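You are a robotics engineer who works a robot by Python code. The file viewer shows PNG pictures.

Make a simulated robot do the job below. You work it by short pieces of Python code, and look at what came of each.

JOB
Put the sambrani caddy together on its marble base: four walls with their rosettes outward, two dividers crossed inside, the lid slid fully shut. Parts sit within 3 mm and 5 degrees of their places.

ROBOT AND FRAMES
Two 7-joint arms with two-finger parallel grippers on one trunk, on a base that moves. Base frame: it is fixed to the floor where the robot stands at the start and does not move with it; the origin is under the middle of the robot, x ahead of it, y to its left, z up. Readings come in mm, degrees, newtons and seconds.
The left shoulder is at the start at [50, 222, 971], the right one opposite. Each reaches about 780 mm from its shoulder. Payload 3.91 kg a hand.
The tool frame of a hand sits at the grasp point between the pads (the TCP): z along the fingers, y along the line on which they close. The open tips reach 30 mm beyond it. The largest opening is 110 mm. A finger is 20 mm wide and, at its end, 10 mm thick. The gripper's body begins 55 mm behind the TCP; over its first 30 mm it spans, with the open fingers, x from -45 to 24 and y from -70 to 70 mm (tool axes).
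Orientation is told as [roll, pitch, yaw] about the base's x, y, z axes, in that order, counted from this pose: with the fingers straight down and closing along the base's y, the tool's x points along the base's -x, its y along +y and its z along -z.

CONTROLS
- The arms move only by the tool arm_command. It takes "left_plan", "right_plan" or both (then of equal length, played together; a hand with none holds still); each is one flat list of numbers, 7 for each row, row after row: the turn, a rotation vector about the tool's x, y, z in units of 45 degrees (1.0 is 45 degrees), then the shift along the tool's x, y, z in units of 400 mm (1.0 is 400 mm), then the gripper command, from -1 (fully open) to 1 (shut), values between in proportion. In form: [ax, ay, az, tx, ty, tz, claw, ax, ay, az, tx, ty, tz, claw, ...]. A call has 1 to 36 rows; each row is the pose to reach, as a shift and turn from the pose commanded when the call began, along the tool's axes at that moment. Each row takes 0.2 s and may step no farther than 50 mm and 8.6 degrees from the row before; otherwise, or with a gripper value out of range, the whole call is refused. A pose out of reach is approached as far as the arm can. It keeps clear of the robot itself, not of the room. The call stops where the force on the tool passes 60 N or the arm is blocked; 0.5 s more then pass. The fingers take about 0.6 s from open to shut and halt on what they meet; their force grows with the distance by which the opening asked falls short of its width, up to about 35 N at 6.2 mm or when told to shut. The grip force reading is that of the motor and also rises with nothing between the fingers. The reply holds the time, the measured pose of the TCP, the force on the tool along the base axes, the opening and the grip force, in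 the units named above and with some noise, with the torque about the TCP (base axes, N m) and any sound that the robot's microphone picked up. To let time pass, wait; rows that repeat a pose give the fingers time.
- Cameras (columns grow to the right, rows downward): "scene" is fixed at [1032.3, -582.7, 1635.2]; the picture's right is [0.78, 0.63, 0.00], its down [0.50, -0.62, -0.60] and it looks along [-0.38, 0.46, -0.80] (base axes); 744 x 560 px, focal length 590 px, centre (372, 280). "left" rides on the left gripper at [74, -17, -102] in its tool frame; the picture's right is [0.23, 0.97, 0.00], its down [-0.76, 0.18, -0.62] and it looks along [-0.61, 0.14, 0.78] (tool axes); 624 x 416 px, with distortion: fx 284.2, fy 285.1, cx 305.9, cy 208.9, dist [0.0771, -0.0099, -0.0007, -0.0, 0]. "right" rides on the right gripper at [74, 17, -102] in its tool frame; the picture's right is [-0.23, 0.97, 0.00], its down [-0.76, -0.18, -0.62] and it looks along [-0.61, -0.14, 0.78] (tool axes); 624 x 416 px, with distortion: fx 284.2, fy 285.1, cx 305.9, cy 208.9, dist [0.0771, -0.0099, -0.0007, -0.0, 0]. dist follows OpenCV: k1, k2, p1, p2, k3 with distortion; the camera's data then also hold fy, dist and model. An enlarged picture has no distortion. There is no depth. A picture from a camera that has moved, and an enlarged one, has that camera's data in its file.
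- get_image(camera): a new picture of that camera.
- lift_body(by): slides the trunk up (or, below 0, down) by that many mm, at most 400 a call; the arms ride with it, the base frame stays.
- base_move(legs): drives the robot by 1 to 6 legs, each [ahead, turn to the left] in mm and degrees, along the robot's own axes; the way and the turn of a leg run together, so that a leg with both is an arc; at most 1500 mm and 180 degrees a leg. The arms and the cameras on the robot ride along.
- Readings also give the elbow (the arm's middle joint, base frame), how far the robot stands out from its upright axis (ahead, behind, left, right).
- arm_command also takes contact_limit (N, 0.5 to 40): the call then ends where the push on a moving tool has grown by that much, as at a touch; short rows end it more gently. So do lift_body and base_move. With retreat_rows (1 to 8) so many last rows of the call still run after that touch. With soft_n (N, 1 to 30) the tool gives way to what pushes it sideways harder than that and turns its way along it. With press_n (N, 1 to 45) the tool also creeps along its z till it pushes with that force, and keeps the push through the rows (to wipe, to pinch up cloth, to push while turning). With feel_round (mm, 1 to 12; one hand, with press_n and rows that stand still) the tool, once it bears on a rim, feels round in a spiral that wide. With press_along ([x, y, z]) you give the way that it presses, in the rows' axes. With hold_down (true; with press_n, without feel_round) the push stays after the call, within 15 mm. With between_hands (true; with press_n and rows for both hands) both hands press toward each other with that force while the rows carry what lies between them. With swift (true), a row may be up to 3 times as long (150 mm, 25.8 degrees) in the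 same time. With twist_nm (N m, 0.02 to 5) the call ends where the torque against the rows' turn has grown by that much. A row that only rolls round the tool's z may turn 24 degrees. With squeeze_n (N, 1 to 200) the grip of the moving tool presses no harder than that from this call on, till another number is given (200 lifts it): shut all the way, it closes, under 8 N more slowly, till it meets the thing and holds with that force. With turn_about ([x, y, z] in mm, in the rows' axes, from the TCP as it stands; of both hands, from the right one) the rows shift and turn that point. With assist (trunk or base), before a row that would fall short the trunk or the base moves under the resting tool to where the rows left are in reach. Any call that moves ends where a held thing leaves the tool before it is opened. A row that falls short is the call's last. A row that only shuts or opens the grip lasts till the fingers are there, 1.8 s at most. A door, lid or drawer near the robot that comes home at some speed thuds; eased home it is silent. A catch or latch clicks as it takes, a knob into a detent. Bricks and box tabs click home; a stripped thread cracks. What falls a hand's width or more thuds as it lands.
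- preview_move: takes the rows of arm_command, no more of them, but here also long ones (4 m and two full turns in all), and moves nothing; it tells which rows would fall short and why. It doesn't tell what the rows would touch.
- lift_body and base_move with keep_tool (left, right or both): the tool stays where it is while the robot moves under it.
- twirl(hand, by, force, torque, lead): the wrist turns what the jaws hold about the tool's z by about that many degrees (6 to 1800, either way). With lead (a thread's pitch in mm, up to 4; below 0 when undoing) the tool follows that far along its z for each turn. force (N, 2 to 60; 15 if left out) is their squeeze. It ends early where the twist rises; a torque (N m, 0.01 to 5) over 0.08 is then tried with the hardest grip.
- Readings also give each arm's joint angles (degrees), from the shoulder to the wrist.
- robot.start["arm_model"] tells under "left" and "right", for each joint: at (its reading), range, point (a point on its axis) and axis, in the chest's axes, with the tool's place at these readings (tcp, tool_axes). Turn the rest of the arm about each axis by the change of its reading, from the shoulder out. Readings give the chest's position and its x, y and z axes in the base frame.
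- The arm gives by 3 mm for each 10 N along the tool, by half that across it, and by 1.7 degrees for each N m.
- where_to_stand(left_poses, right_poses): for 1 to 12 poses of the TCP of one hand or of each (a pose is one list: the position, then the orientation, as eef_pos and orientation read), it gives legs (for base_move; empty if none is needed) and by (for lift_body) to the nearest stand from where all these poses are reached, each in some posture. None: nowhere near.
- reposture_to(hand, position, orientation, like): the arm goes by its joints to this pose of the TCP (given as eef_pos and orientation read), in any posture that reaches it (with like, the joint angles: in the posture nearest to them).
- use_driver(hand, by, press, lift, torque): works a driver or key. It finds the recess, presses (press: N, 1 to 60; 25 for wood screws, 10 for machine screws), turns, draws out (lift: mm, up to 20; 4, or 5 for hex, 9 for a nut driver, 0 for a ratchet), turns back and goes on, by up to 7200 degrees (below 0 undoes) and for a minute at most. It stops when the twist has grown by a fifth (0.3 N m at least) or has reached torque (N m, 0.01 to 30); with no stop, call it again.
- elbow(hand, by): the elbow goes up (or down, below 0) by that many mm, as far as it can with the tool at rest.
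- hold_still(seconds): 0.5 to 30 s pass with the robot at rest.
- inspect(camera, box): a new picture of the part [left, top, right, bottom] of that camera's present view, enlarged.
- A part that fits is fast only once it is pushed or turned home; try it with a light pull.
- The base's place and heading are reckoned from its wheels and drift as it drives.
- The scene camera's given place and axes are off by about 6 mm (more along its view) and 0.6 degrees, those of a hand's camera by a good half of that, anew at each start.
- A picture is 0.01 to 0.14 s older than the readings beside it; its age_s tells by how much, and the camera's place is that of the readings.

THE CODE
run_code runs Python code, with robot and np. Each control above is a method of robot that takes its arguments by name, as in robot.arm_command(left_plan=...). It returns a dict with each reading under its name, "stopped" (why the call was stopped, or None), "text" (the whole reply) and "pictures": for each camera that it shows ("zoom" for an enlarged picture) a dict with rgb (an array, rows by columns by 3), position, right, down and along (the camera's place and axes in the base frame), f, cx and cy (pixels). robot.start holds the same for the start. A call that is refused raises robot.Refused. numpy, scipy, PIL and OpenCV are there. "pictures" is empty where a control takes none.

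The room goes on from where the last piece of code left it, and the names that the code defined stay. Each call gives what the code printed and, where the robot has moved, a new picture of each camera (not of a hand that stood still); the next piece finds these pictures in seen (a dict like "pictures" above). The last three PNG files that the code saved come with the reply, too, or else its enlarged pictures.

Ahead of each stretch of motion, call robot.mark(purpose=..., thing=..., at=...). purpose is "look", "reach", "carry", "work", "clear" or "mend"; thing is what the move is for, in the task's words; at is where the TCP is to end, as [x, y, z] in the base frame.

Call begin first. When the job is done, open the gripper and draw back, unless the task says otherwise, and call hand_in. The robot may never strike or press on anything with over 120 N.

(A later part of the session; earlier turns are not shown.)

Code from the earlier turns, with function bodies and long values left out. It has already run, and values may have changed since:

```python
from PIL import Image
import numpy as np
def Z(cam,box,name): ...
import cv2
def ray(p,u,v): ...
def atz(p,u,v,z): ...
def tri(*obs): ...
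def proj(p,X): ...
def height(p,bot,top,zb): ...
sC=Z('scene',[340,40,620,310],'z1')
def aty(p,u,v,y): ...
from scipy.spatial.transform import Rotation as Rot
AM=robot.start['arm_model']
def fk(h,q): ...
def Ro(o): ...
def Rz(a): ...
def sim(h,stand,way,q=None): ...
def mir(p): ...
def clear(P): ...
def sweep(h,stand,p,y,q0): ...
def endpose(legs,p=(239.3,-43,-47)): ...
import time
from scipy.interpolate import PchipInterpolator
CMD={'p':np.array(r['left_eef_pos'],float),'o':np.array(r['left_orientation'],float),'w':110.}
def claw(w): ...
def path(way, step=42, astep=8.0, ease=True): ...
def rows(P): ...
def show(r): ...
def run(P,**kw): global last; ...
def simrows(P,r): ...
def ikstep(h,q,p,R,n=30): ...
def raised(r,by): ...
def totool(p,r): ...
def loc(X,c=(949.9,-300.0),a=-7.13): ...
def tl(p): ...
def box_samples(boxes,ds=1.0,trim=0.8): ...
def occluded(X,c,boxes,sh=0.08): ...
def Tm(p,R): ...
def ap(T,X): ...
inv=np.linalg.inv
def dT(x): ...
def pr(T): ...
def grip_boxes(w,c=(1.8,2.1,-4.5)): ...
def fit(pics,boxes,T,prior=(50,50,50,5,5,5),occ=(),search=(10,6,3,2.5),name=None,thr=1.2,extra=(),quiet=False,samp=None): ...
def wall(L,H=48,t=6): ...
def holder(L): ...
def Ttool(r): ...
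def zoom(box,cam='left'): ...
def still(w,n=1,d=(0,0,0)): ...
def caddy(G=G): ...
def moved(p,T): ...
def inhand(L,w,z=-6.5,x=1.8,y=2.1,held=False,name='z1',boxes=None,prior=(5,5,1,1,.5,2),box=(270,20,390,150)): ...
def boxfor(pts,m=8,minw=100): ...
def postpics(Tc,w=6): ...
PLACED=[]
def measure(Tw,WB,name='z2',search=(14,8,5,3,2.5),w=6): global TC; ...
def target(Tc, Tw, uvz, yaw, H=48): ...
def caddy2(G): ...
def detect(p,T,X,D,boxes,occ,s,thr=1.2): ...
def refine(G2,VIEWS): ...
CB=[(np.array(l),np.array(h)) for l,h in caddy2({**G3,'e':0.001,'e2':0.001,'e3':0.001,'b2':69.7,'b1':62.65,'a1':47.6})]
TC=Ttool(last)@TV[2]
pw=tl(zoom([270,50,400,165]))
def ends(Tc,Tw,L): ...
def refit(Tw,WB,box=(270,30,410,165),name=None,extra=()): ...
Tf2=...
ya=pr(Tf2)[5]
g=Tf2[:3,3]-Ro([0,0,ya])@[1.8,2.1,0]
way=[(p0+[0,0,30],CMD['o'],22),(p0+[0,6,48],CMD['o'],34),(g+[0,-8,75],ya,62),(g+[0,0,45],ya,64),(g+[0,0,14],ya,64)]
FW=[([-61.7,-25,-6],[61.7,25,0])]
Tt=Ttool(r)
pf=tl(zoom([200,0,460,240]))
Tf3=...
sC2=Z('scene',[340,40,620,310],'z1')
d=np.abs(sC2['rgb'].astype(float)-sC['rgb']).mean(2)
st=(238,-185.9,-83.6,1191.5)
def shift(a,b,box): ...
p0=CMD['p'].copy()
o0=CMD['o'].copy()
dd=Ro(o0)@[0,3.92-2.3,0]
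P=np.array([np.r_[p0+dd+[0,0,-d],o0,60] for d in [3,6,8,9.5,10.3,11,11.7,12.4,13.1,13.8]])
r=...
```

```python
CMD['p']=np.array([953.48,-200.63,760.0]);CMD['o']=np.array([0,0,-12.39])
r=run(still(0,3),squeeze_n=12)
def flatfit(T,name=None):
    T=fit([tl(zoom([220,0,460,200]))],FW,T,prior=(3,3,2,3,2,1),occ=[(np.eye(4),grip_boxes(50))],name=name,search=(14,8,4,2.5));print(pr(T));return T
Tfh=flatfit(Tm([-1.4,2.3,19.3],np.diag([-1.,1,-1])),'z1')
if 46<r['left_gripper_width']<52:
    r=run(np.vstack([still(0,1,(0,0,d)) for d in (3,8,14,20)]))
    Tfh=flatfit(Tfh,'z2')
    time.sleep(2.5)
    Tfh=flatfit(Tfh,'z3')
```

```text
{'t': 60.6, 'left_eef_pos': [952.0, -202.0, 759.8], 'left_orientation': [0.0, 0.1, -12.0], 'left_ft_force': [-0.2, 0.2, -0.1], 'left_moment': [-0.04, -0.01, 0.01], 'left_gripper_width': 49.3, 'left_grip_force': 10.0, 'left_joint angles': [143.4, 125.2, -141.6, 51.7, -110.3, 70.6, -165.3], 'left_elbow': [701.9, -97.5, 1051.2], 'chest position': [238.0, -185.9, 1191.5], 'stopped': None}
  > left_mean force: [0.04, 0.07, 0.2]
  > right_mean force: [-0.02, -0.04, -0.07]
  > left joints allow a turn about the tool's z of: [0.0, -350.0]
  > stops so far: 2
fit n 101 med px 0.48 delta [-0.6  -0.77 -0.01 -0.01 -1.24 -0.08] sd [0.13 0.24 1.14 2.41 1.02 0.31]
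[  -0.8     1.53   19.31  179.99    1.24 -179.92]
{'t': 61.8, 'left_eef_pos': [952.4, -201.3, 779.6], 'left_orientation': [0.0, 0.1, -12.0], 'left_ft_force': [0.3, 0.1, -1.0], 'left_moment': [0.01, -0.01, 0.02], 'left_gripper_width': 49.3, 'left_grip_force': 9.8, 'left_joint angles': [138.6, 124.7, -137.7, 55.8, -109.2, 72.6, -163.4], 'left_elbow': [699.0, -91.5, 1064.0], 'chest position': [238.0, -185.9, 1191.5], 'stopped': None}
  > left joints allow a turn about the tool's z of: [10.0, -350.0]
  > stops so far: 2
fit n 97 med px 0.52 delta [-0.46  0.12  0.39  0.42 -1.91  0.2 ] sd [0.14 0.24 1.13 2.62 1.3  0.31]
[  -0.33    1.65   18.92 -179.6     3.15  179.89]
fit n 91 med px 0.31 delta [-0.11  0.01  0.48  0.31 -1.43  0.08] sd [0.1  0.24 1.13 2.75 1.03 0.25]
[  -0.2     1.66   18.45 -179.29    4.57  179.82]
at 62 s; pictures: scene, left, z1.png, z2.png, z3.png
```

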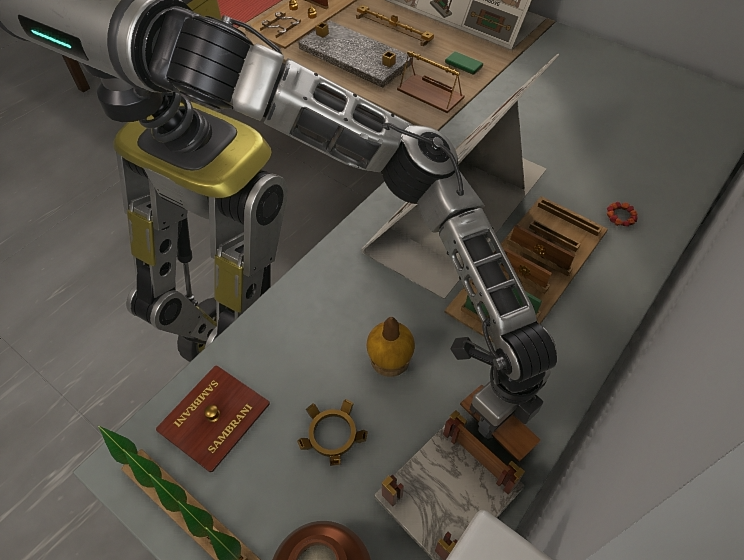

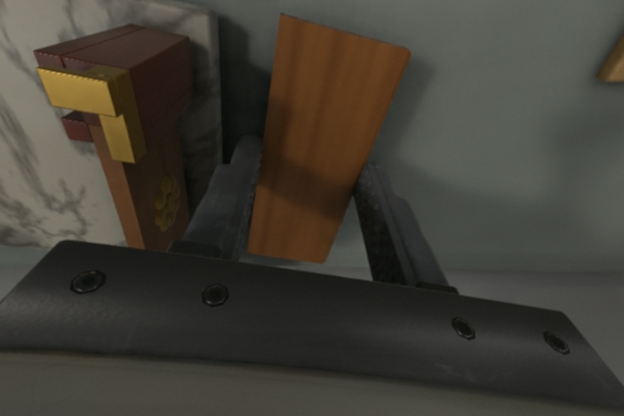

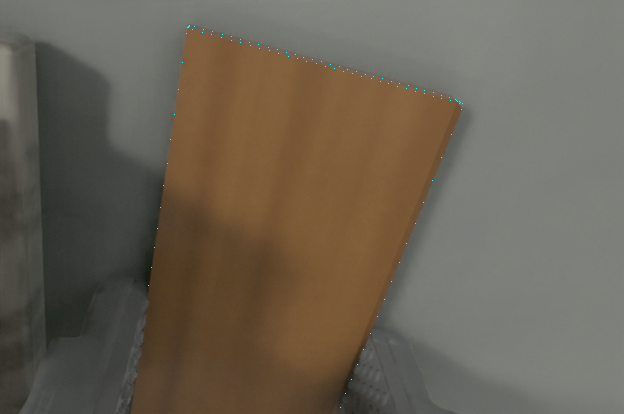

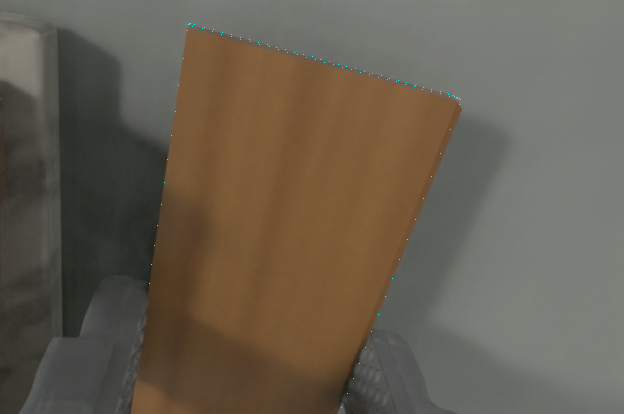

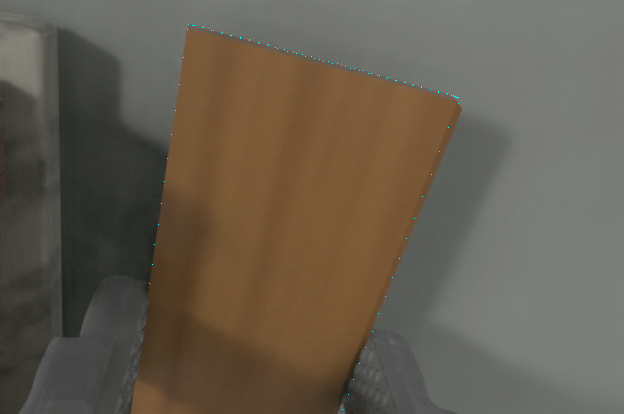

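```python
AZ=10;HC=np.array([675,-360,880.])
P1=path([([950,-203,840],-12.39,0),([925,-215,905],-10,0)],step=20)
def simq(P,r,h='left',q=None,verbose=True):
    c=np.array(r['chest position']);H=np.array(r['chest axes']).T;q=r[h+'_joint angles'] if q is None else q
    for i,k in enumerate(P):
        p,R=(k[:3],Ro(k[3:6])) if len(k)==7 else (k[:3,3],k[:3,:3])
        q,e=ikstep(h,q,H.T@(p-c),H.T@R);J=fk(h,q)[2]@H.T+c
        if verbose and(i%3==0 or i==len(P)-1):print(p.round(),q.round(),J[3].round(),round(e,3),clear(J).round())
    r2=dict(r);r2[h+'_joint angles']=q;return r2
r2=simq(P1,r)
sv=dict(CMD);CMD['p']=P1[-1][:3];CMD['o']=P1[-1][3:6]
P2=path([(HC+[0,0,25],AZ,0)],step=22);CMD.update(sv)
for by in(0,90):
    print('raise',by);simq(P2,raised(r2,by))
# right arm
from scipy.spatial.transform import Slerp
Xp=Rz(AZ)[:,0];Yp=Rz(AZ)[:,1];Zp=np.array([0,0,1.])
RA=np.stack([Yp,Zp,Xp],1)
TR=Tm(r['right_eef_pos'],Ro(r['right_orientation']))
def rpath(T0,pts,R1,n,fr=1.0):
    K=np.array([T0[:3,3]]+list(pts),float);s=np.r_[0,np.cumsum(np.maximum(np.linalg.norm(np.diff(K,axis=0),axis=1),1e-6))];s/=s[-1]
    w=np.ones(n);w[0]=w[-1]=.5;t=np.cumsum(w)/w.sum();sl=Slerp([0,1],Rot.from_matrix([T0[:3,:3],R1]))
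    return [Tm(p,sl(min(1,a/fr)).as_matrix()) for p,a in zip(PchipInterpolator(s,K)(t),t)]
def rrows(T0,Ts,ws):
    out=[]
    for T,w in zip(Ts,ws):
        D=inv(T0)@T;out+=list(np.degrees(Rot.from_matrix(D[:3,:3]).as_rotvec())/45)+list(D[:3,3]/400)+[claw(w)]
    return [float(x) for x in out]
pre=HC-Xp*(61.7+30+25)
TP=rpath(TR,[[330,-490,1000],pre],RA,18,.9)
print('right');r3=simq(TP,r,'right')
TP2=rpath(TP[-1],[HC-Xp*60],RA,4);r3=simq(TP2,r3,'right')
TP3=rpath(TP2[-1],[HC-Xp*60],RA@Rz(90),12);simq(TP3,r3,'right')
print(robot.preview_move(right_plan=rrows(TR,TP+TP2+TP3,[40]*34))['text'])
```

```text
[ 953. -201.  789.] [ 137.  125. -136.   57. -109.   74. -163.] [ 704.  -84. 1067.] 0.0 [74. 71.]
[ 949. -203.  845.] [ 127.  125. -124.   67. -108.   81. -159.] [ 703.  -63. 1088.] 0.0 [91. 87.]
[ 930. -213.  897.] [ 121.  127. -113.   79. -108.   89. -151.] [ 695.  -45. 1100.] 0.0 [104. 100.]
[ 925. -215.  905.] [ 120.  128. -112.   81. -108.   90. -149.] [ 694.  -42. 1101.] 0.0 [105. 102.]
raise 0
[ 916. -220.  905.] [ 120.  128. -112.   84. -108.   90. -147.] [ 691.  -39. 1099.] 0.0 [104. 101.]
[ 863. -251.  905.] [ 121.  132. -114.   99. -110.   92. -131.] [ 679.  -29. 1090.] 0.0 [98. 93.]
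[ 809. -282.  905.] [ 122.  133. -118.  111. -111.   94. -115.] [ 674.  -28. 1082.] 0.0 [93. 89.]
[ 755. -313.  905.] [ 124.  132. -124.  121. -113.   95.  -98.] [ 678.  -36. 1076.] 0.0 [86. 85.]
[ 702. -344.  905.] [ 129.  128. -133.  129. -114.   96.  -81.] [ 691.  -57. 1073.] 0.0 [79. 79.]
[ 675. -360.  905.] [ 132.  125. -139.  132. -115.   96.  -71.] [ 702.  -73. 1074.] 0.0 [78. 78.]
raise 90
[ 916. -220.  905.] [  87.  121. -108.   84.  -86.   70. -144.] [ 711.  -42. 1192.] 0.0 [194. 178.]
[ 863. -251.  905.] [  85.  123. -107.   99.  -90.   69. -127.] [ 705.  -33. 1199.] 0.0 [201. 178.]
[ 809. -282.  905.] [  84.  123. -106.  111.  -95.   69. -109.] [ 706.  -35. 1202.] 0.0 [204. 179.]
[ 755. -313.  905.] [  83.  120. -107.  121.  -99.   69.  -91.] [ 715.  -48. 1201.] 0.0 [203. 184.]
[ 702. -344.  905.] [  84.  114. -108.  129. -103.   70.  -72.] [ 731.  -76. 1196.] 0.0 [199. 191.]
[ 675. -360.  905.] [  84.  109. -109.  132. -105.   71.  -62.] [ 740.  -96. 1193.] 0.0 [200. 196.]
right
[  87. -553. 1200.] [ 111.   51.  -74.  113.  -63.  110. -110.] [-172. -474. 1268.] 0.0 [746. 897.]
[ 168. -538. 1124.] [  97.   50.  -75.  122.  -68.   85. -105.] [-169. -487. 1223.] 0.0 [746. 840.]
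[ 251. -515. 1056.] [  83.   46.  -79.  128.  -83.   60. -102.] [-150. -503. 1168.] 0.0 [746. 777.]
[ 336. -488.  996.] [  67.   36.  -85.  124. -102.   37.  -99.] [-108. -511. 1096.] 0.0 [746. 708.]
[ 424. -452.  944.] [  52.   22.  -91.  110. -113.   15. -105.] [ -44. -495. 1018.] 0.0 [746. 633.]
[ 514. -406.  899.] [  55.    0. -112.   85. -110.  -22. -105.] [  68. -496. 1013.] 0.0 [744. 551.]
[ 560. -380.  880.] [  50.  -10. -114.   74. -111.  -23. -104.] [ 116. -470. 1000.] 0.0 [719. 506.]
[ 569. -379.  880.] [  50.  -12. -114.   72. -111.  -23. -103.] [ 126. -466. 1001.] 0.0 [712. 498.]
[ 616. -370.  880.] [  50.  -22. -117.   58. -112.  -25.  -96.] [ 174. -444. 1011.] 0.0 [663. 462.]
[ 616. -370.  880.] [  50.  -22. -117.   58. -112.  -25.  -92.] [ 175. -444. 1012.] 0.0 [663. 462.]
[ 616. -370.  880.] [  51.  -23. -119.   58. -109.  -27.  -69.] [ 178. -446. 1016.] 0.0 [662. 462.]
[ 616. -370.  880.] [  51.  -23. -119.   58. -109.  -27.  -44.] [ 178. -446. 1016.] 0.0 [662. 462.]
[ 616. -370.  880.] [  51.  -23. -119.   58. -109.  -27.  -20.] [ 178. -446. 1016.] 0.0 [662. 462.]
[ 616. -370.  880.] [  51.  -23. -119.   58. -109.  -27.   -7.] [ 178. -446. 1016.] 0.0 [662. 462.]
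every row is in reach
at 62 s; pictures: scene
```

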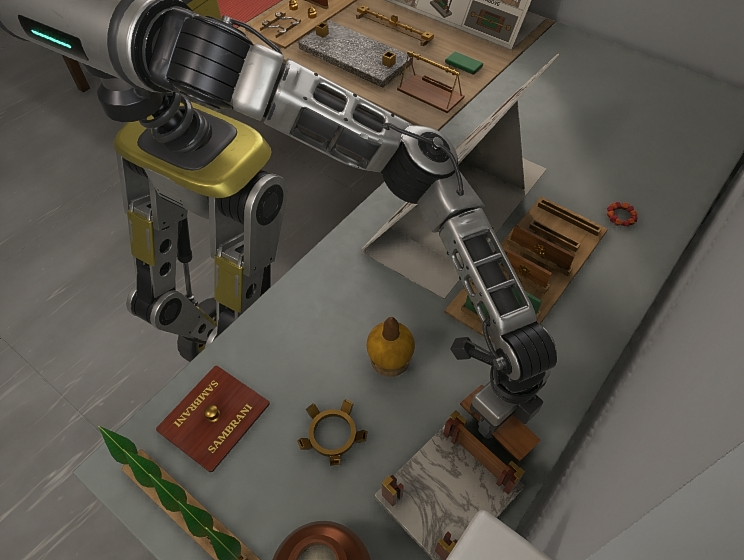

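```python
AZ=15;HC=np.array([650,-385,880.])
Xp=Rz(AZ)[:,0];Yp=Rz(AZ)[:,1];RA=np.stack([Yp,Zp,Xp],1)
robot.mark(purpose='mend',thing='fallen long wall',at=list(HC+[0,0,22]))
r=run(P1)
if not r['stopped']:
    r=robot.elbow(hand='left',by=95);show(r);last=r
if not r['stopped'] and r['left_elbow'][2]>1165:
    P2=path([(HC+[0,0,22],AZ,0)],step=18);n=len(P2);print(n)
    TR=Tm(r['right_eef_pos'],Ro(r['right_orientation']))
    pre=HC-Xp*(61.7+30+22)
    TP=rpath(TR,[[310,-500,1000],pre],RA,n,.9);ws=np.linspace(110,34,n)
    simq(P2,r);simq(TP,r,'right')
    lp=rows(P2);rp=rrows(TR,TP,ws)
    pv=robot.preview_move(left_plan=lp,right_plan=rp)['text'];print(pv)
    if 'every row' in pv and 'short' not in pv:
        r=run(P2,right_plan=rp);TR=TP[-1];print(r['right_eef_pos'],r['right_orientation'],r['right_joint angles'],r['right_gripper_width'])
```

```text
{'t': 63.8, 'left_eef_pos': [925.0, -214.3, 905.2], 'left_orientation': [0.1, 0.4, -9.7], 'left_ft_force': [-0.1, -0.5, -0.5], 'left_moment': [0.03, 0.01, 0.01], 'left_gripper_width': 49.3, 'left_grip_force': 10.1, 'left_joint angles': [121.3, 127.7, -112.0, 81.0, -108.7, 91.0, -149.5], 'left_elbow': [692.4, -42.2, 1097.5], 'chest position': [238.1, -186.0, 1192.1], 'stopped': None}
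  > left joints allow a turn about the tool's z of: [20.0, -340.0]
  > stops so far: 2
{'t': 65.3, 'left_eef_pos': [923.3, -215.9, 906.9], 'left_orientation': [0.0, 0.4, -9.8], 'left_ft_force': [-0.3, 0.0, -1.2], 'left_moment': [0.02, -0.01, 0.01], 'left_gripper_width': 49.3, 'left_grip_force': 9.9, 'left_joint angles': [88.4, 120.7, -108.0, 81.1, -85.9, 71.3, -146.9], 'left_elbow': [709.9, -44.6, 1189.5], 'chest position': [238.0, -185.5, 1190.9], 'stopped': None}
  > stops so far: 2
19
[ 917. -220.  905.] [  88.  121. -108.   84.  -87.   71. -144.] [ 711.  -42. 1189.] 0.0 [191. 176.]
[ 872. -248.  904.] [  86.  123. -107.   96.  -90.   70. -129.] [ 706.  -34. 1195.] 0.0 [197. 176.]
[ 826. -276.  904.] [  85.  123. -107.  107.  -94.   69. -113.] [ 706.  -35. 1198.] 0.0 [200. 177.]
[ 780. -305.  903.] [  85.  121. -107.  116.  -97.   69.  -97.] [ 713.  -44. 1198.] 0.0 [200. 180.]
[ 734. -333.  903.] [  85.  116. -108.  124. -101.   70.  -81.] [ 724.  -63. 1195.] 0.0 [197. 186.]
[ 688. -361.  902.] [  86.  110. -109.  129. -104.   71.  -63.] [ 740.  -95. 1190.] 0.0 [197. 194.]
[ 650. -385.  902.] [  86.  102. -110.  132. -106.   72.  -49.] [ 753. -132. 1187.] 0.0 [205. 205.]
[  85. -553. 1201.] [ 111.   51.  -74.  112.  -62.  111. -111.] [-172. -473. 1268.] 0.0 [746. 899.]
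[ 155. -540. 1128.] [  98.   52.  -75.  121.  -67.   87. -108.] [-175. -481. 1224.] 0.0 [746. 852.]
[ 227. -523. 1062.] [  84.   49.  -78.  126.  -77.   64. -108.] [-163. -493. 1173.] 0.0 [746. 800.]
[ 304. -502. 1004.] [  69.   41.  -83.  123.  -88.   43. -111.] [-131. -503. 1109.] 0.0 [746. 744.]
[ 383. -476.  954.] [  54.   29.  -85.  112.  -88.   25. -127.] [ -77. -493. 1033.] 0.0 [746. 682.]
[ 467. -445.  911.] [  30.   11.  -73.   91.  -67.   28. -171.] [   5. -419.  938.] 0.0 [746. 615.]
[ 540. -414.  880.] [ -66.  -23. -147.    2.  164. -115.  172.] [ 119.    5. 1096.] 3.079 [601. 506.]
right hand would fall short: row 17, 18, 19 (row 17: joint 7 at its end (1 is at the shoulder); short by 11.0 mm and 1.0 degrees; another posture of the arm reaches the last pose; with assist the robot looks for a place from which the rows are in reach)
at 65 s; pictures: scene, left
```

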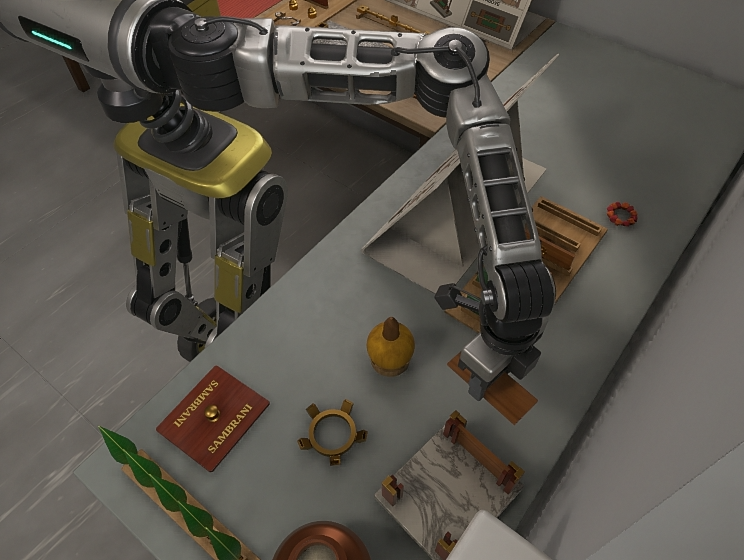

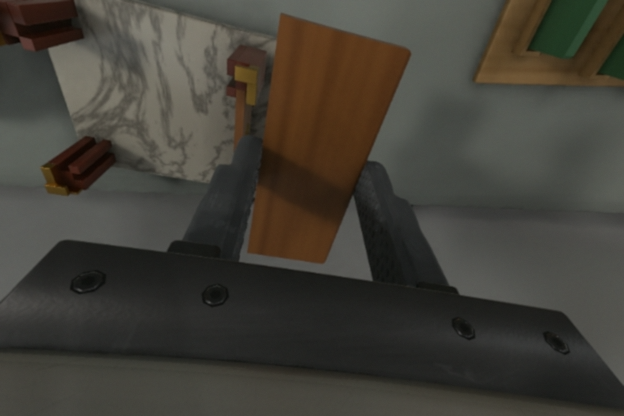

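```python
def trial(AZ,HC,fr,mid):
    Xp=Rz(AZ)[:,0];Yp=Rz(AZ)[:,1];RA=np.stack([Yp,Zp,Xp],1);HC=np.array(HC,float)
    TP=rpath(TR,[mid,HC-Xp*114],RA,19,fr);T2=rpath(TP[-1],[HC-Xp*58],RA,4);T3=rpath(T2[-1],[HC-Xp*58],RA@Rz(90),12)
    c=np.array(r['chest position']);H=np.array(r['chest axes']).T;q=r['right_joint angles'];Q=[];em=0
    for k in TP+T2+T3:
        q,e=ikstep('right',q,H.T@(k[:3,3]-c),H.T@k[:3,:3],n=12);Q.append(q);em=max(em,e)
        if e>.05:return None
    Q=np.array(Q);lo,hi=np.array(AM['right']['range']).T
    return np.minimum(Q[3:]-lo,hi-Q[3:]).min().round(),abs(np.diff(Q,axis=0)).max().round(),Q[22].round(),TP+T2+T3
for AZ in(0,8,25,40):
    for HC in([660,-390,880],[650,-380,920]):
        for fr in(.6,1.0):
            o=trial(AZ,HC,fr,[320,-490,1010])
            print(AZ,HC,fr,o[:3] if o else None)
```

```text
0 [660, -390, 880] 0.6 (np.float64(7.0), np.float64(17.0), array([  38.,  -15., -101.,   65., -106.,  -17., -121.]))
0 [660, -390, 880] 1.0 (np.float64(0.0), np.float64(10.0), array([  26.,  -14.,  -86.,   65., -163.,   -8.,  -81.]))
0 [650, -380, 920] 0.6 (np.float64(1.0), np.float64(38.0), array([  16.,  -13.,  -75.,   78., -106.,    9., -151.]))
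0 [650, -380, 920] 1.0 (np.float64(0.0), np.float64(10.0), array([  25.,  -11.,  -83.,   78., -164.,    2.,  -83.]))
8 [660, -390, 880] 0.6 None
8 [660, -390, 880] 1.0 (np.float64(3.0), np.float64(11.0), array([  46.,  -17., -108.,   61., -128.,  -21.,  -89.]))
8 [650, -380, 920] 0.6 (np.float64(0.0), np.float64(16.0), array([  21.,  -13.,  -73.,   74.,  -81.,   18., -172.]))
8 [650, -380, 920] 1.0 (np.float64(10.0), np.float64(9.0), array([  42.,  -11.,  -97.,   74., -132.,   -9.,  -94.]))
25 [660, -390, 880] 0.6 None
25 [660, -390, 880] 1.0 None
25 [650, -380, 920] 0.6 None
25 [650, -380, 920] 1.0 None
40 [660, -390, 880] 0.6 None
40 [660, -390, 880] 1.0 None
40 [650, -380, 920] 0.6 None
40 [650, -380, 920] 1.0 None
at 65 s; pictures: none, as the robot has not moved
```

```python
AZ=8;HC=np.array([655,-388,895.])
Xp=Rz(AZ)[:,0];Yp=Rz(AZ)[:,1];RA=np.stack([Yp,Zp,Xp],1)
o=trial(AZ,HC,1.0,[320,-490,1010]);print(o[:3])
pv0=robot.preview_move(right_plan=rrows(TR,o[3],[40]*35))['text'];print(pv0)
P2=path([(HC+[0,0,22],AZ,0)],step=18.2);n=len(P2)
TP=rpath(TR,[[320,-490,1010],HC-Xp*114],RA,n,1.0);ws=np.linspace(110,34,n)
lp=rows(P2);rp=rrows(TR,TP,ws)
pv=robot.preview_move(left_plan=lp,right_plan=rp)['text'];print(pv)
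if 'short' not in pv+pv0:
    robot.mark(purpose='mend',thing='fallen long wall',at=list(HC+[0,0,22]))
    r=run(P2,right_plan=rp);TR=TP[-1];print(r['right_eef_pos'],r['right_orientation'],r['right_joint angles'],r['right_gripper_width'])
    Z('scene',[100,200,400,430],'z1')
```

```text
(np.float64(6.0), np.float64(10.0), array([  46.,  -14., -104.,   66., -128.,  -16.,  -92.]))
every row is in reach
every row is in reach
{'t': 69.4, 'left_eef_pos': [652.8, -389.6, 916.0], 'left_orientation': [0.1, 0.1, 8.1], 'left_ft_force': [0.2, 0.2, -0.3], 'left_moment': [0.01, -0.01, -0.01], 'left_gripper_width': 49.3, 'left_grip_force': 9.9, 'left_joint angles': [83.3, 102.1, -104.5, 132.1, -103.3, 73.6, -56.7], 'left_elbow': [753.1, -132.4, 1193.7], 'chest position': [237.2, -185.9, 1192.6], 'stopped': None}
  > left joints allow a turn about the tool's z of: [110.0, -230.0]
  > right joints allow a turn about the tool's z of: [280.0, -100.0]
  > stops so far: 2
[542.5, -403.7, 894.5] [90.3, 0.0, -81.8] [44.3, -2.6, -101.8, 79.1, -130.6, -14.5, -93.9] 34.0
at 69 s; pictures: scene, right, left, z1.png
```

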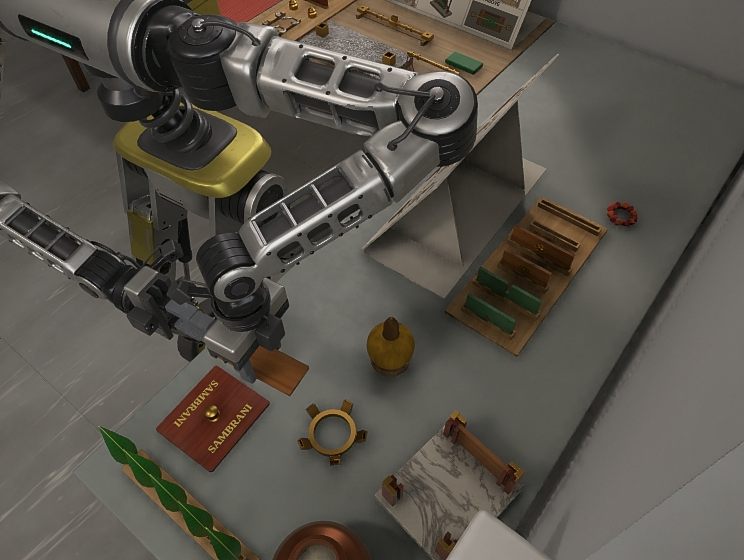

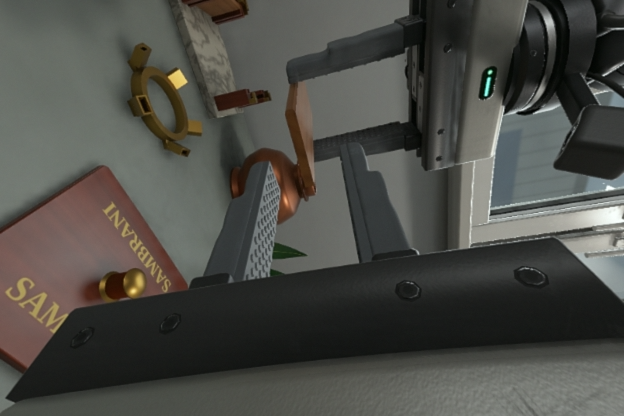

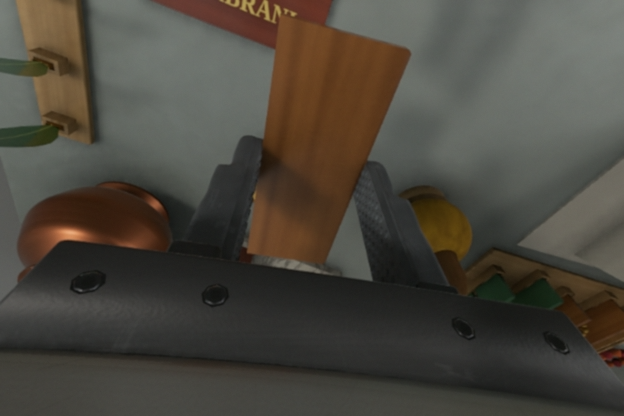

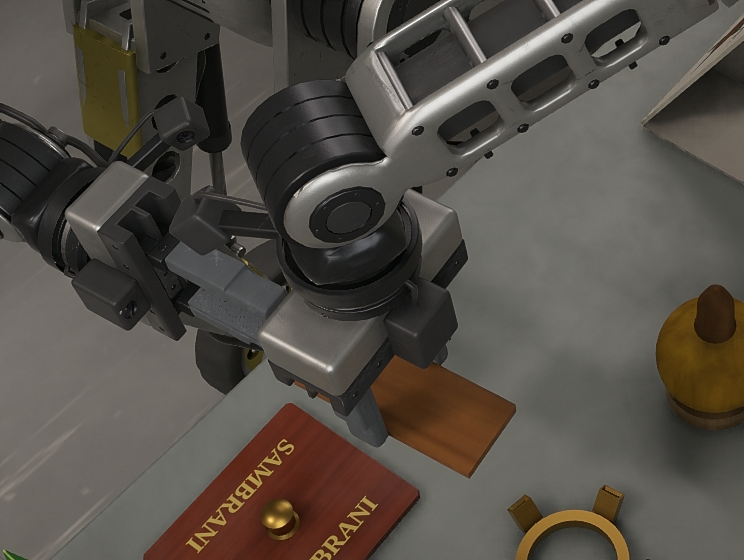

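```python
TRm=Tm(r['right_eef_pos'],Ro(r['right_orientation']))
rz=Z('right',[225,70,405,205],'z1');rt=moved(rz,inv(TRm));print(rt['position'])
CTR={k:rt[k] for k in('position','right','down','along')}
Tw0=inv(TRm)@Ttool(r)@Tm([-.9,1.6,19.3],np.diag([-1.,1,-1]))
print(ap(Tw0,[[-61.7,0,-3],[0,0,-3]]))
Twr=fit([rt],FW,Tw0,prior=(5,5,5,2,2,1),occ=[(np.eye(4),grip_boxes(34,(0,0,0))),(inv(TRm)@Ttool(r),grip_boxes(50))],name='z2',search=(20,12,6,3,2.5))
print(ap(Twr,[[-61.7,0,-3],[0,0,-3]]),Twr[:3,:3]*1000)
print(proj(rt,[[10,-18.5,30],[10,18.5,30],[-10,-18.5,30]]))
```

```text
[  73.44   16.64 -103.6 ]
[[ -0.03  -0.95  50.34]
 [ -0.14  -1.39 112.04]]
fit n 145 med px 0.20 delta [-0.11 -4.97 -3.02 -0.09 -0.63  0.03] sd [2.31 1.03 0.24 0.24 0.12 0.52]
[[ -5.02  -4.66  50.24]
 [ -5.11  -4.41 111.94]] [[  -1.31 1000.     -0.12]
 [   3.95    0.12  999.99]
 [ 999.99    1.31   -3.95]]
[[164.99 250.69]
 [385.39 203.35]
 [199.3  348.51]]
at 69 s; pictures: z1.png, z2.png
```

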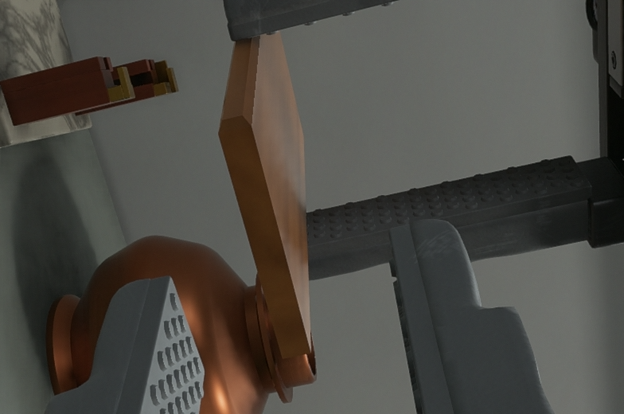

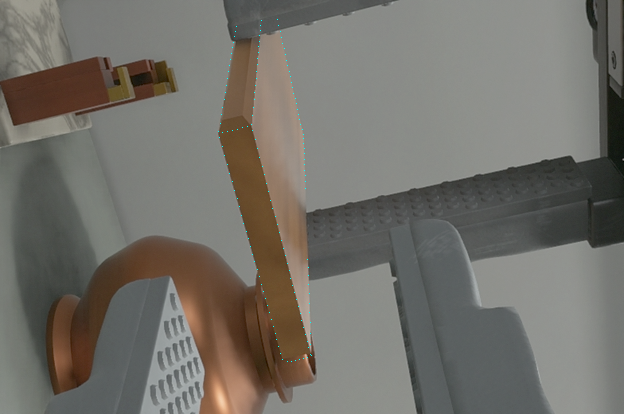

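```python
a=Z('right',[270,85,330,125],'z1');b=Z('right',[280,150,340,190],'z2')
for z in(26,28,30):
    A=atz(rt,169,277,z);B=atz(rt,391,228,z);C=atz(rt,204,372,z);print(A,B,C,B[1]-A[1],(A[1]+B[1])/2,(A[0]+C[0])/2)
Image.fromarray(pw['rgb'][10:110,240:390]).resize((750,500),Image.BICUBIC).save('z3.png')
```

```text
[  7.16 -18.3   26.  ] [ 7.55 18.63 26.  ] [-12.52 -18.07  26.  ] 36.93135780910404 0.169136053438244 -2.6826028421211774
[  6.13 -18.84  28.  ] [ 6.54 18.67 28.  ] [-13.85 -18.61  28.  ] 37.50128724274833 -0.08508566960738229 -3.8573269508705295
[  5.11 -19.37  30.  ] [ 5.52 18.7  30.  ] [-15.17 -19.15  30.  ] 38.071216676392616 -0.3393073926530086 -5.032051059619889
at 69 s; pictures: z1.png, z2.png, z3.png
```

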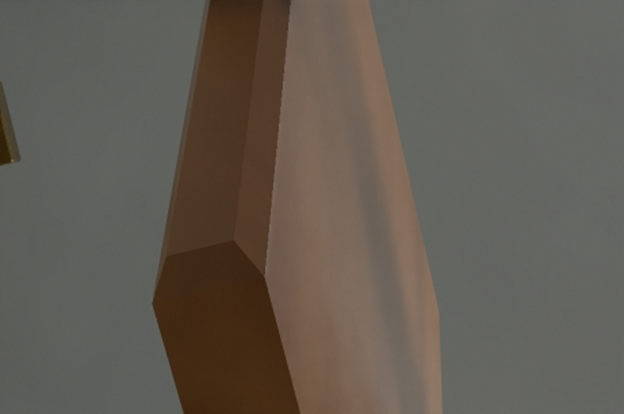

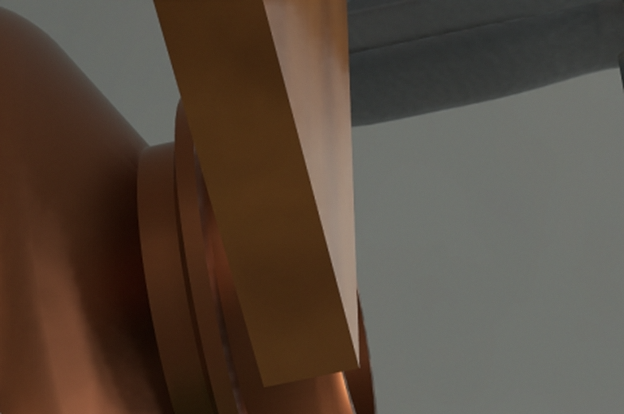

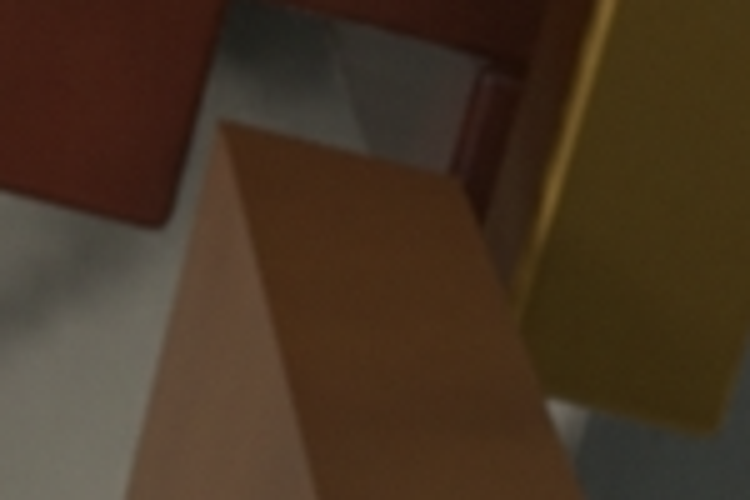

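```python
def showR(r): print({k:r.get(k) for k in('right_eef_pos','right_orientation','right_ft_force','right_moment','right_gripper_width','right_grip_force','right_joint angles','left_ft_force','left_moment','left_gripper_width','chest position','stopped')})
def runR(Ts,ws,**kw):
    global TR,last
    r=robot.arm_command(right_plan=rrows(TR,Ts,ws),**kw);TR=Ts[-1];last=r
    if r['stopped']:TR=Tm(r['right_eef_pos'],Ro(r['right_orientation']))
    showR(r);return r
def tr(p):
    q=dict(p);q.update(CTR);return q
Ts=[TR@Tm(p,np.eye(3)) for p in([-1,-2,8],[-2,-4,22],[-2,-4.7,37],[-2,-4.7,49],[-2,-4.7,55.7])]
Tr_=[Ts[-1]@Tm([0,0,0],Rz(-a)) for a in np.linspace(8,90,12)]
print(robot.preview_move(right_plan=rrows(TR,Ts+Tr_,[20]*17))['text'])
robot.mark(purpose='mend',thing='fallen long wall',at=list(Ts[-1][:3,3]))
r=runR(Ts,[30,26,22,20,20])
rz=tr(zoom([225,30,405,260],'right'))
Twr2=fit([rz],FW,inv(Tm([-2,-4.7,55.7],np.eye(3)))@Twr,prior=(2,2,4,2,2,1),occ=[(np.eye(4),grip_boxes(20,(-3,0,-3.5)))],name='z1',search=(14,8,4,2.5))
print(ap(Twr2,[[-61.7,0,-3],[0,0,-3]]),Twr2[:3,:3]*1000)
```

```text
every row is in reach
{'right_eef_pos': [597.6, -397.8, 889.3], 'right_orientation': [90.2, -0.1, -81.8], 'right_ft_force': [-0.2, -0.4, -0.1], 'right_moment': [0.02, -0.03, 0.0], 'right_gripper_width': 18.9, 'right_grip_force': 0.1, 'right_joint angles': [45.4, -14.8, -105.1, 64.1, -130.3, -18.1, -89.4], 'left_ft_force': [0.0, 0.1, -0.3], 'left_moment': [0.02, 0.0, 0.03], 'left_gripper_width': 49.3, 'chest position': [237.3, -185.9, 1192.6], 'stopped': None}
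fit n 165 med px 0.25 delta [-0.33  0.38 -0.56  0.02  0.05  0.14] sd [1.46 0.63 0.2  0.28 0.16 0.33]
[[-2.79 -0.47 -5.8 ]
 [-2.72 -0.28 55.9 ]] [[   1.09 1000.     -0.42]
 [   3.05    0.42 1000.  ]
 [ 999.99   -1.1    -3.05]]
at 71 s; pictures: scene, right, z1.png
```

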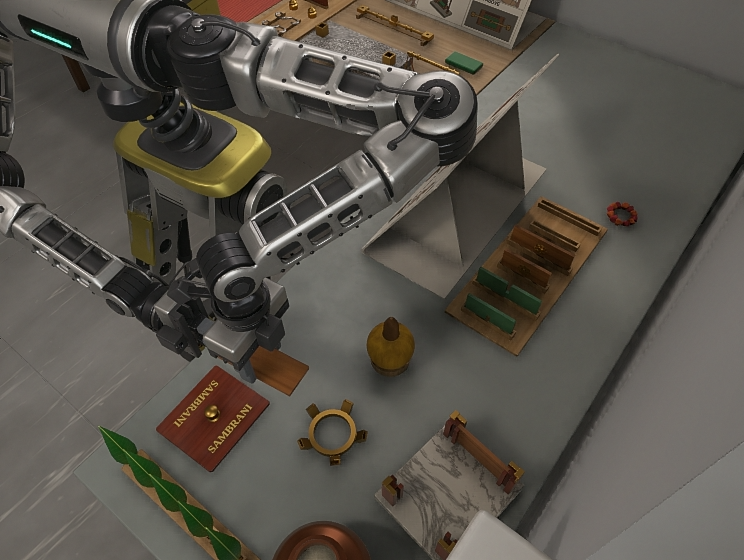

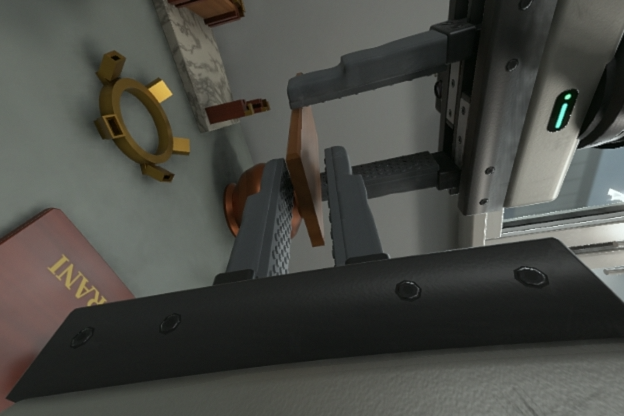

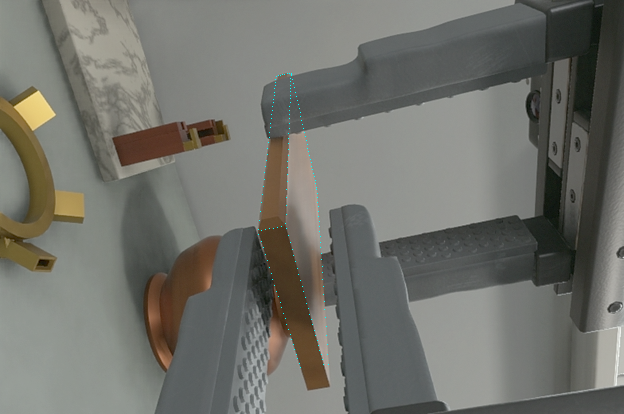

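```python
T1=TR@Tm([0,-.4,0],np.eye(3))
r=runR([T1,T1],[0,0],squeeze_n=24)
if 3.5<r['right_gripper_width']<7 and r['right_grip_force']>15:
    r=run(still(70,1))
    n=12;angs=np.r_[4,np.linspace(12.2,86,10),90]
    Ts=[TR@Tm([0,0,0],Rz(-a)) for a in angs]
    P=np.array([np.r_[CMD['p']+(-6*Xp+[0,0,-4.3])*a/90,CMD['o'],70 if a<65 else 50 if a<80 else 30] for a in angs])
    rp=rrows(TR,Ts,[0]*n);pv=robot.preview_move(left_plan=rows(P),right_plan=rp)['text'];print(pv)
    if 'short' not in pv:
        r=run(P,right_plan=rp);TR=Ts[-1];showR(r)
        WL=wall(123.4,49.5,6.1)
        Tw=fit([tl(zoom([240,0,420,270]))],WL,Tm([-7,2.3,-7],np.diag([1.,-1,-1])),prior=(5,5,2,2,1,2),occ=[(np.eye(4),grip_boxes(30)),(inv(Ttool(r))@TR,grip_boxes(6,(0,0,-2)))],name='z1',search=(20,12,6,3,2.5));print(pr(Tw))
        Z('right',[200,0,460,200],'z2')
```

```text
{'right_eef_pos': [596.4, -395.7, 889.0], 'right_orientation': [90.0, 0.2, -81.8], 'right_ft_force': [0.0, -0.6, 0.1], 'right_moment': [-0.01, -0.01, 0.01], 'right_gripper_width': 5.2, 'right_grip_force': 21.7, 'right_joint angles': [45.3, -14.7, -105.1, 64.2, -130.2, -17.9, -89.3], 'left_ft_force': [0.9, -0.1, 0.9], 'left_moment': [0.01, -0.02, 0.02], 'left_gripper_width': 49.3, 'chest position': [237.2, -185.9, 1192.6], 'stopped': None}
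{'t': 72.8, 'left_eef_pos': [653.2, -389.4, 915.9], 'left_orientation': [0.1, 0.2, 8.1], 'left_ft_force': [-0.2, 0.3, -0.2], 'left_moment': [0.01, 0.02, -0.02], 'left_gripper_width': 70.5, 'left_grip_force': 0.1, 'left_joint angles': [83.3, 102.2, -104.5, 132.0, -103.3, 73.6, -56.9], 'left_elbow': [753.1, -132.4, 1193.7], 'chest position': [237.2, -185.9, 1192.6], 'stopped': None}
  > left_mean force: [0.33, -0.09, -0.12]
  > right_mean force: [0.04, 0.06, 0.24]
  > left joints allow a turn about the tool's z of: [110.0, -230.0]
  > stops so far: 2
every row is in reach
{'t': 75.7, 'left_eef_pos': [649.3, -391.2, 913.4], 'left_orientation': [0.1, 0.1, 8.2], 'left_ft_force': [-0.1, 0.9, -0.4], 'left_moment': [-0.02, -0.02, -0.02], 'left_gripper_width': 52.4, 'left_grip_force': 0.0, 'left_joint angles': [82.9, 101.3, -104.9, 132.3, -104.0, 73.1, -55.5], 'left_elbow': [752.2, -139.4, 1189.6], 'chest position': [237.2, -185.9, 1192.1], 'stopped': None}
  > left joints allow a turn about the tool's z of: [110.0, -230.0]
  > right joints allow a turn about the tool's z of: [360.0, -10.0]
  > stops so far: 2
{'right_eef_pos': [596.5, -395.5, 888.5], 'right_orientation': [27.9, -89.9, -19.8], 'right_ft_force': [0.4, 0.4, -0.5], 'right_moment': [-0.01, -0.01, -0.03], 'right_gripper_width': 5.2, 'right_grip_force': 21.1, 'right_joint angles': [39.1, -13.5, -96.5, 64.4, -158.2, -13.8, -160.6], 'left_ft_force': [-0.1, 0.9, -0.4], 'left_moment': [-0.02, -0.02, -0.02], 'left_gripper_width': 52.4, 'chest position': [237.2, -185.9, 1192.1], 'stopped': None}
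fit n 80 med px 0.24 delta [ 1.84 -0.74 -0.4  -0.09  0.14  0.15] sd [0.36 0.43 1.75 0.54 0.85 0.37]
[ -5.16   3.04  -6.6  179.91  -0.14  -0.15]
at 76 s; pictures: scene, right, left, z1.png, z2.png
```

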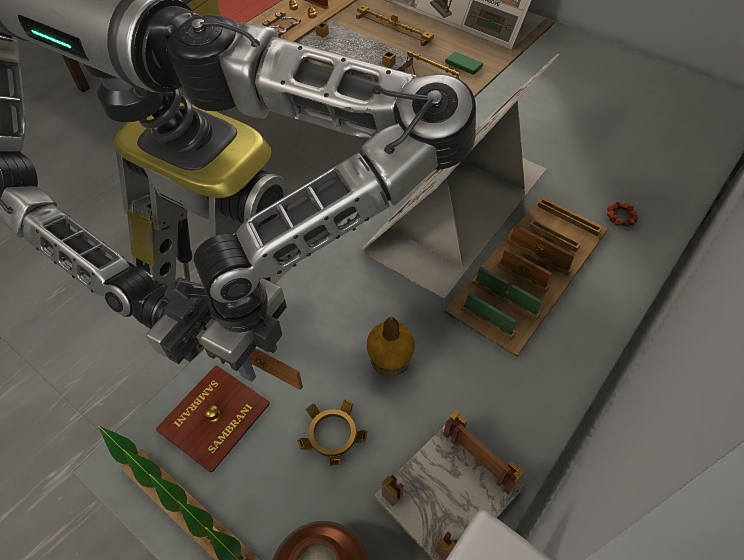

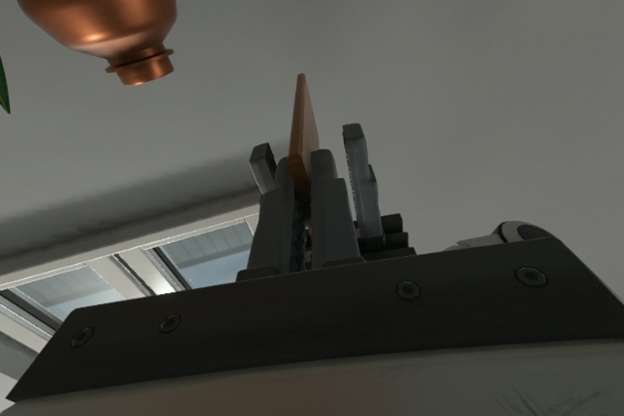

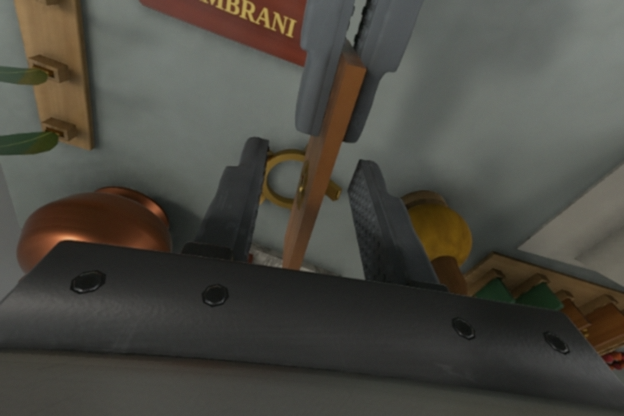

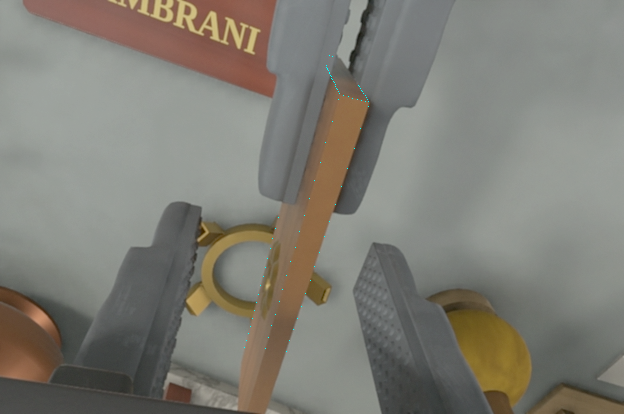

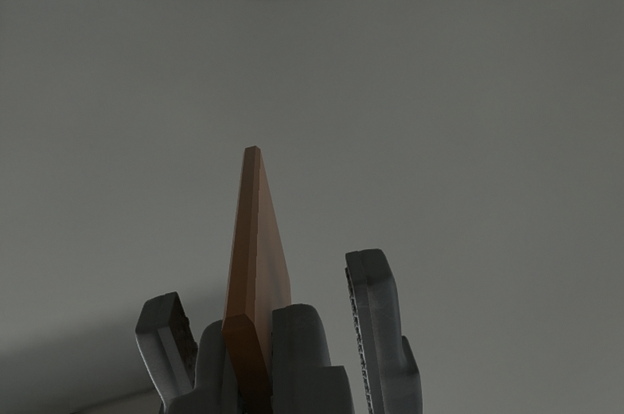

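```python
r=run(still(0,2,.6*Yp),squeeze_n=24)
if 3.5<r['left_gripper_width']<7 and r['left_grip_force']>15:
    robot.mark(purpose='clear',thing='fallen long wall',at=[410,-470,985])
    r=runR([TR],[30])
R1=Rz(10)@TR[:3,:3]@Rot.from_euler('y',40,degrees=True).as_matrix();print(R1)
Ta=[TR@Tm([0,0,-d],np.eye(3)) for d in(10,30,55)]
Tb=rpath(Ta[-1],[[410,-470,985]],R1,9)
simq(Ta+Tb,r,'right');print(robot.preview_move(right_plan=rrows(TR,Ta+Tb,[30]*12))['text'])
print(pr(TC));goal=ap(TC,[51.08,-5.2,0]);print(goal)
```

```text
{'t': 78.5, 'left_eef_pos': [649.7, -389.3, 913.5], 'left_orientation': [0.1, 0.1, 8.1], 'left_ft_force': [0.8, 0.7, -0.5], 'left_moment': [0.03, -0.03, 0.0], 'left_gripper_width': 5.2, 'left_grip_force': 21.7, 'left_joint angles': [82.8, 101.3, -104.9, 132.4, -104.0, 73.1, -55.5], 'left_elbow': [749.2, -137.1, 1189.3], 'chest position': [237.2, -185.9, 1192.1], 'stopped': None}
  > left joints allow a turn about the tool's z of: [110.0, -230.0]
  > stops so far: 2
{'right_eef_pos': [596.5, -395.6, 888.7], 'right_orientation': [60.4, -89.9, -52.3], 'right_ft_force': [-0.2, -1.0, 0.4], 'right_moment': [-0.01, 0.0, -0.01], 'right_gripper_width': 30.0, 'right_grip_force': 0.0, 'right_joint angles': [39.1, -13.5, -96.5, 64.4, -158.2, -13.8, -160.6], 'left_ft_force': [1.2, 0.7, 0.0], 'left_moment': [0.02, 0.03, -0.02], 'left_gripper_width': 5.2, 'chest position': [237.2, -185.9, 1192.1], 'stopped': None}
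[[-0.61 -0.31  0.73]
 [-0.2   0.95  0.24]
 [-0.77  0.   -0.64]]
[ 588. -399.  890.] [  39.  -12.  -96.   67. -158.  -13. -161.] [ 121. -430.  967.] 0.0 [699. 495.]
[ 535. -410.  896.] [  42.   -0.  -96.   82. -158.   -8. -161.] [  66. -454.  968.] 0.0 [738. 536.]
[ 485. -434.  932.] [  64.    7. -105.  100. -148.    6. -151.] [  33. -528. 1059.] 0.0 [747. 579.]
[ 435. -458.  967.] [  97.    7. -121.  109. -131.    3. -142.] [  39. -558. 1216.] 0.0 [747. 623.]
[ 410. -470.  985.] [ 115.    1. -132.  111. -124.   -8. -135.] [  65. -533. 1308.] 0.0 [747. 645.]
every row is in reach
[ 946.78 -332.98  751.49   -0.27    0.15   -8.64]
[ 996.5  -345.8   751.38]
at 79 s; pictures: scene, right, left
```

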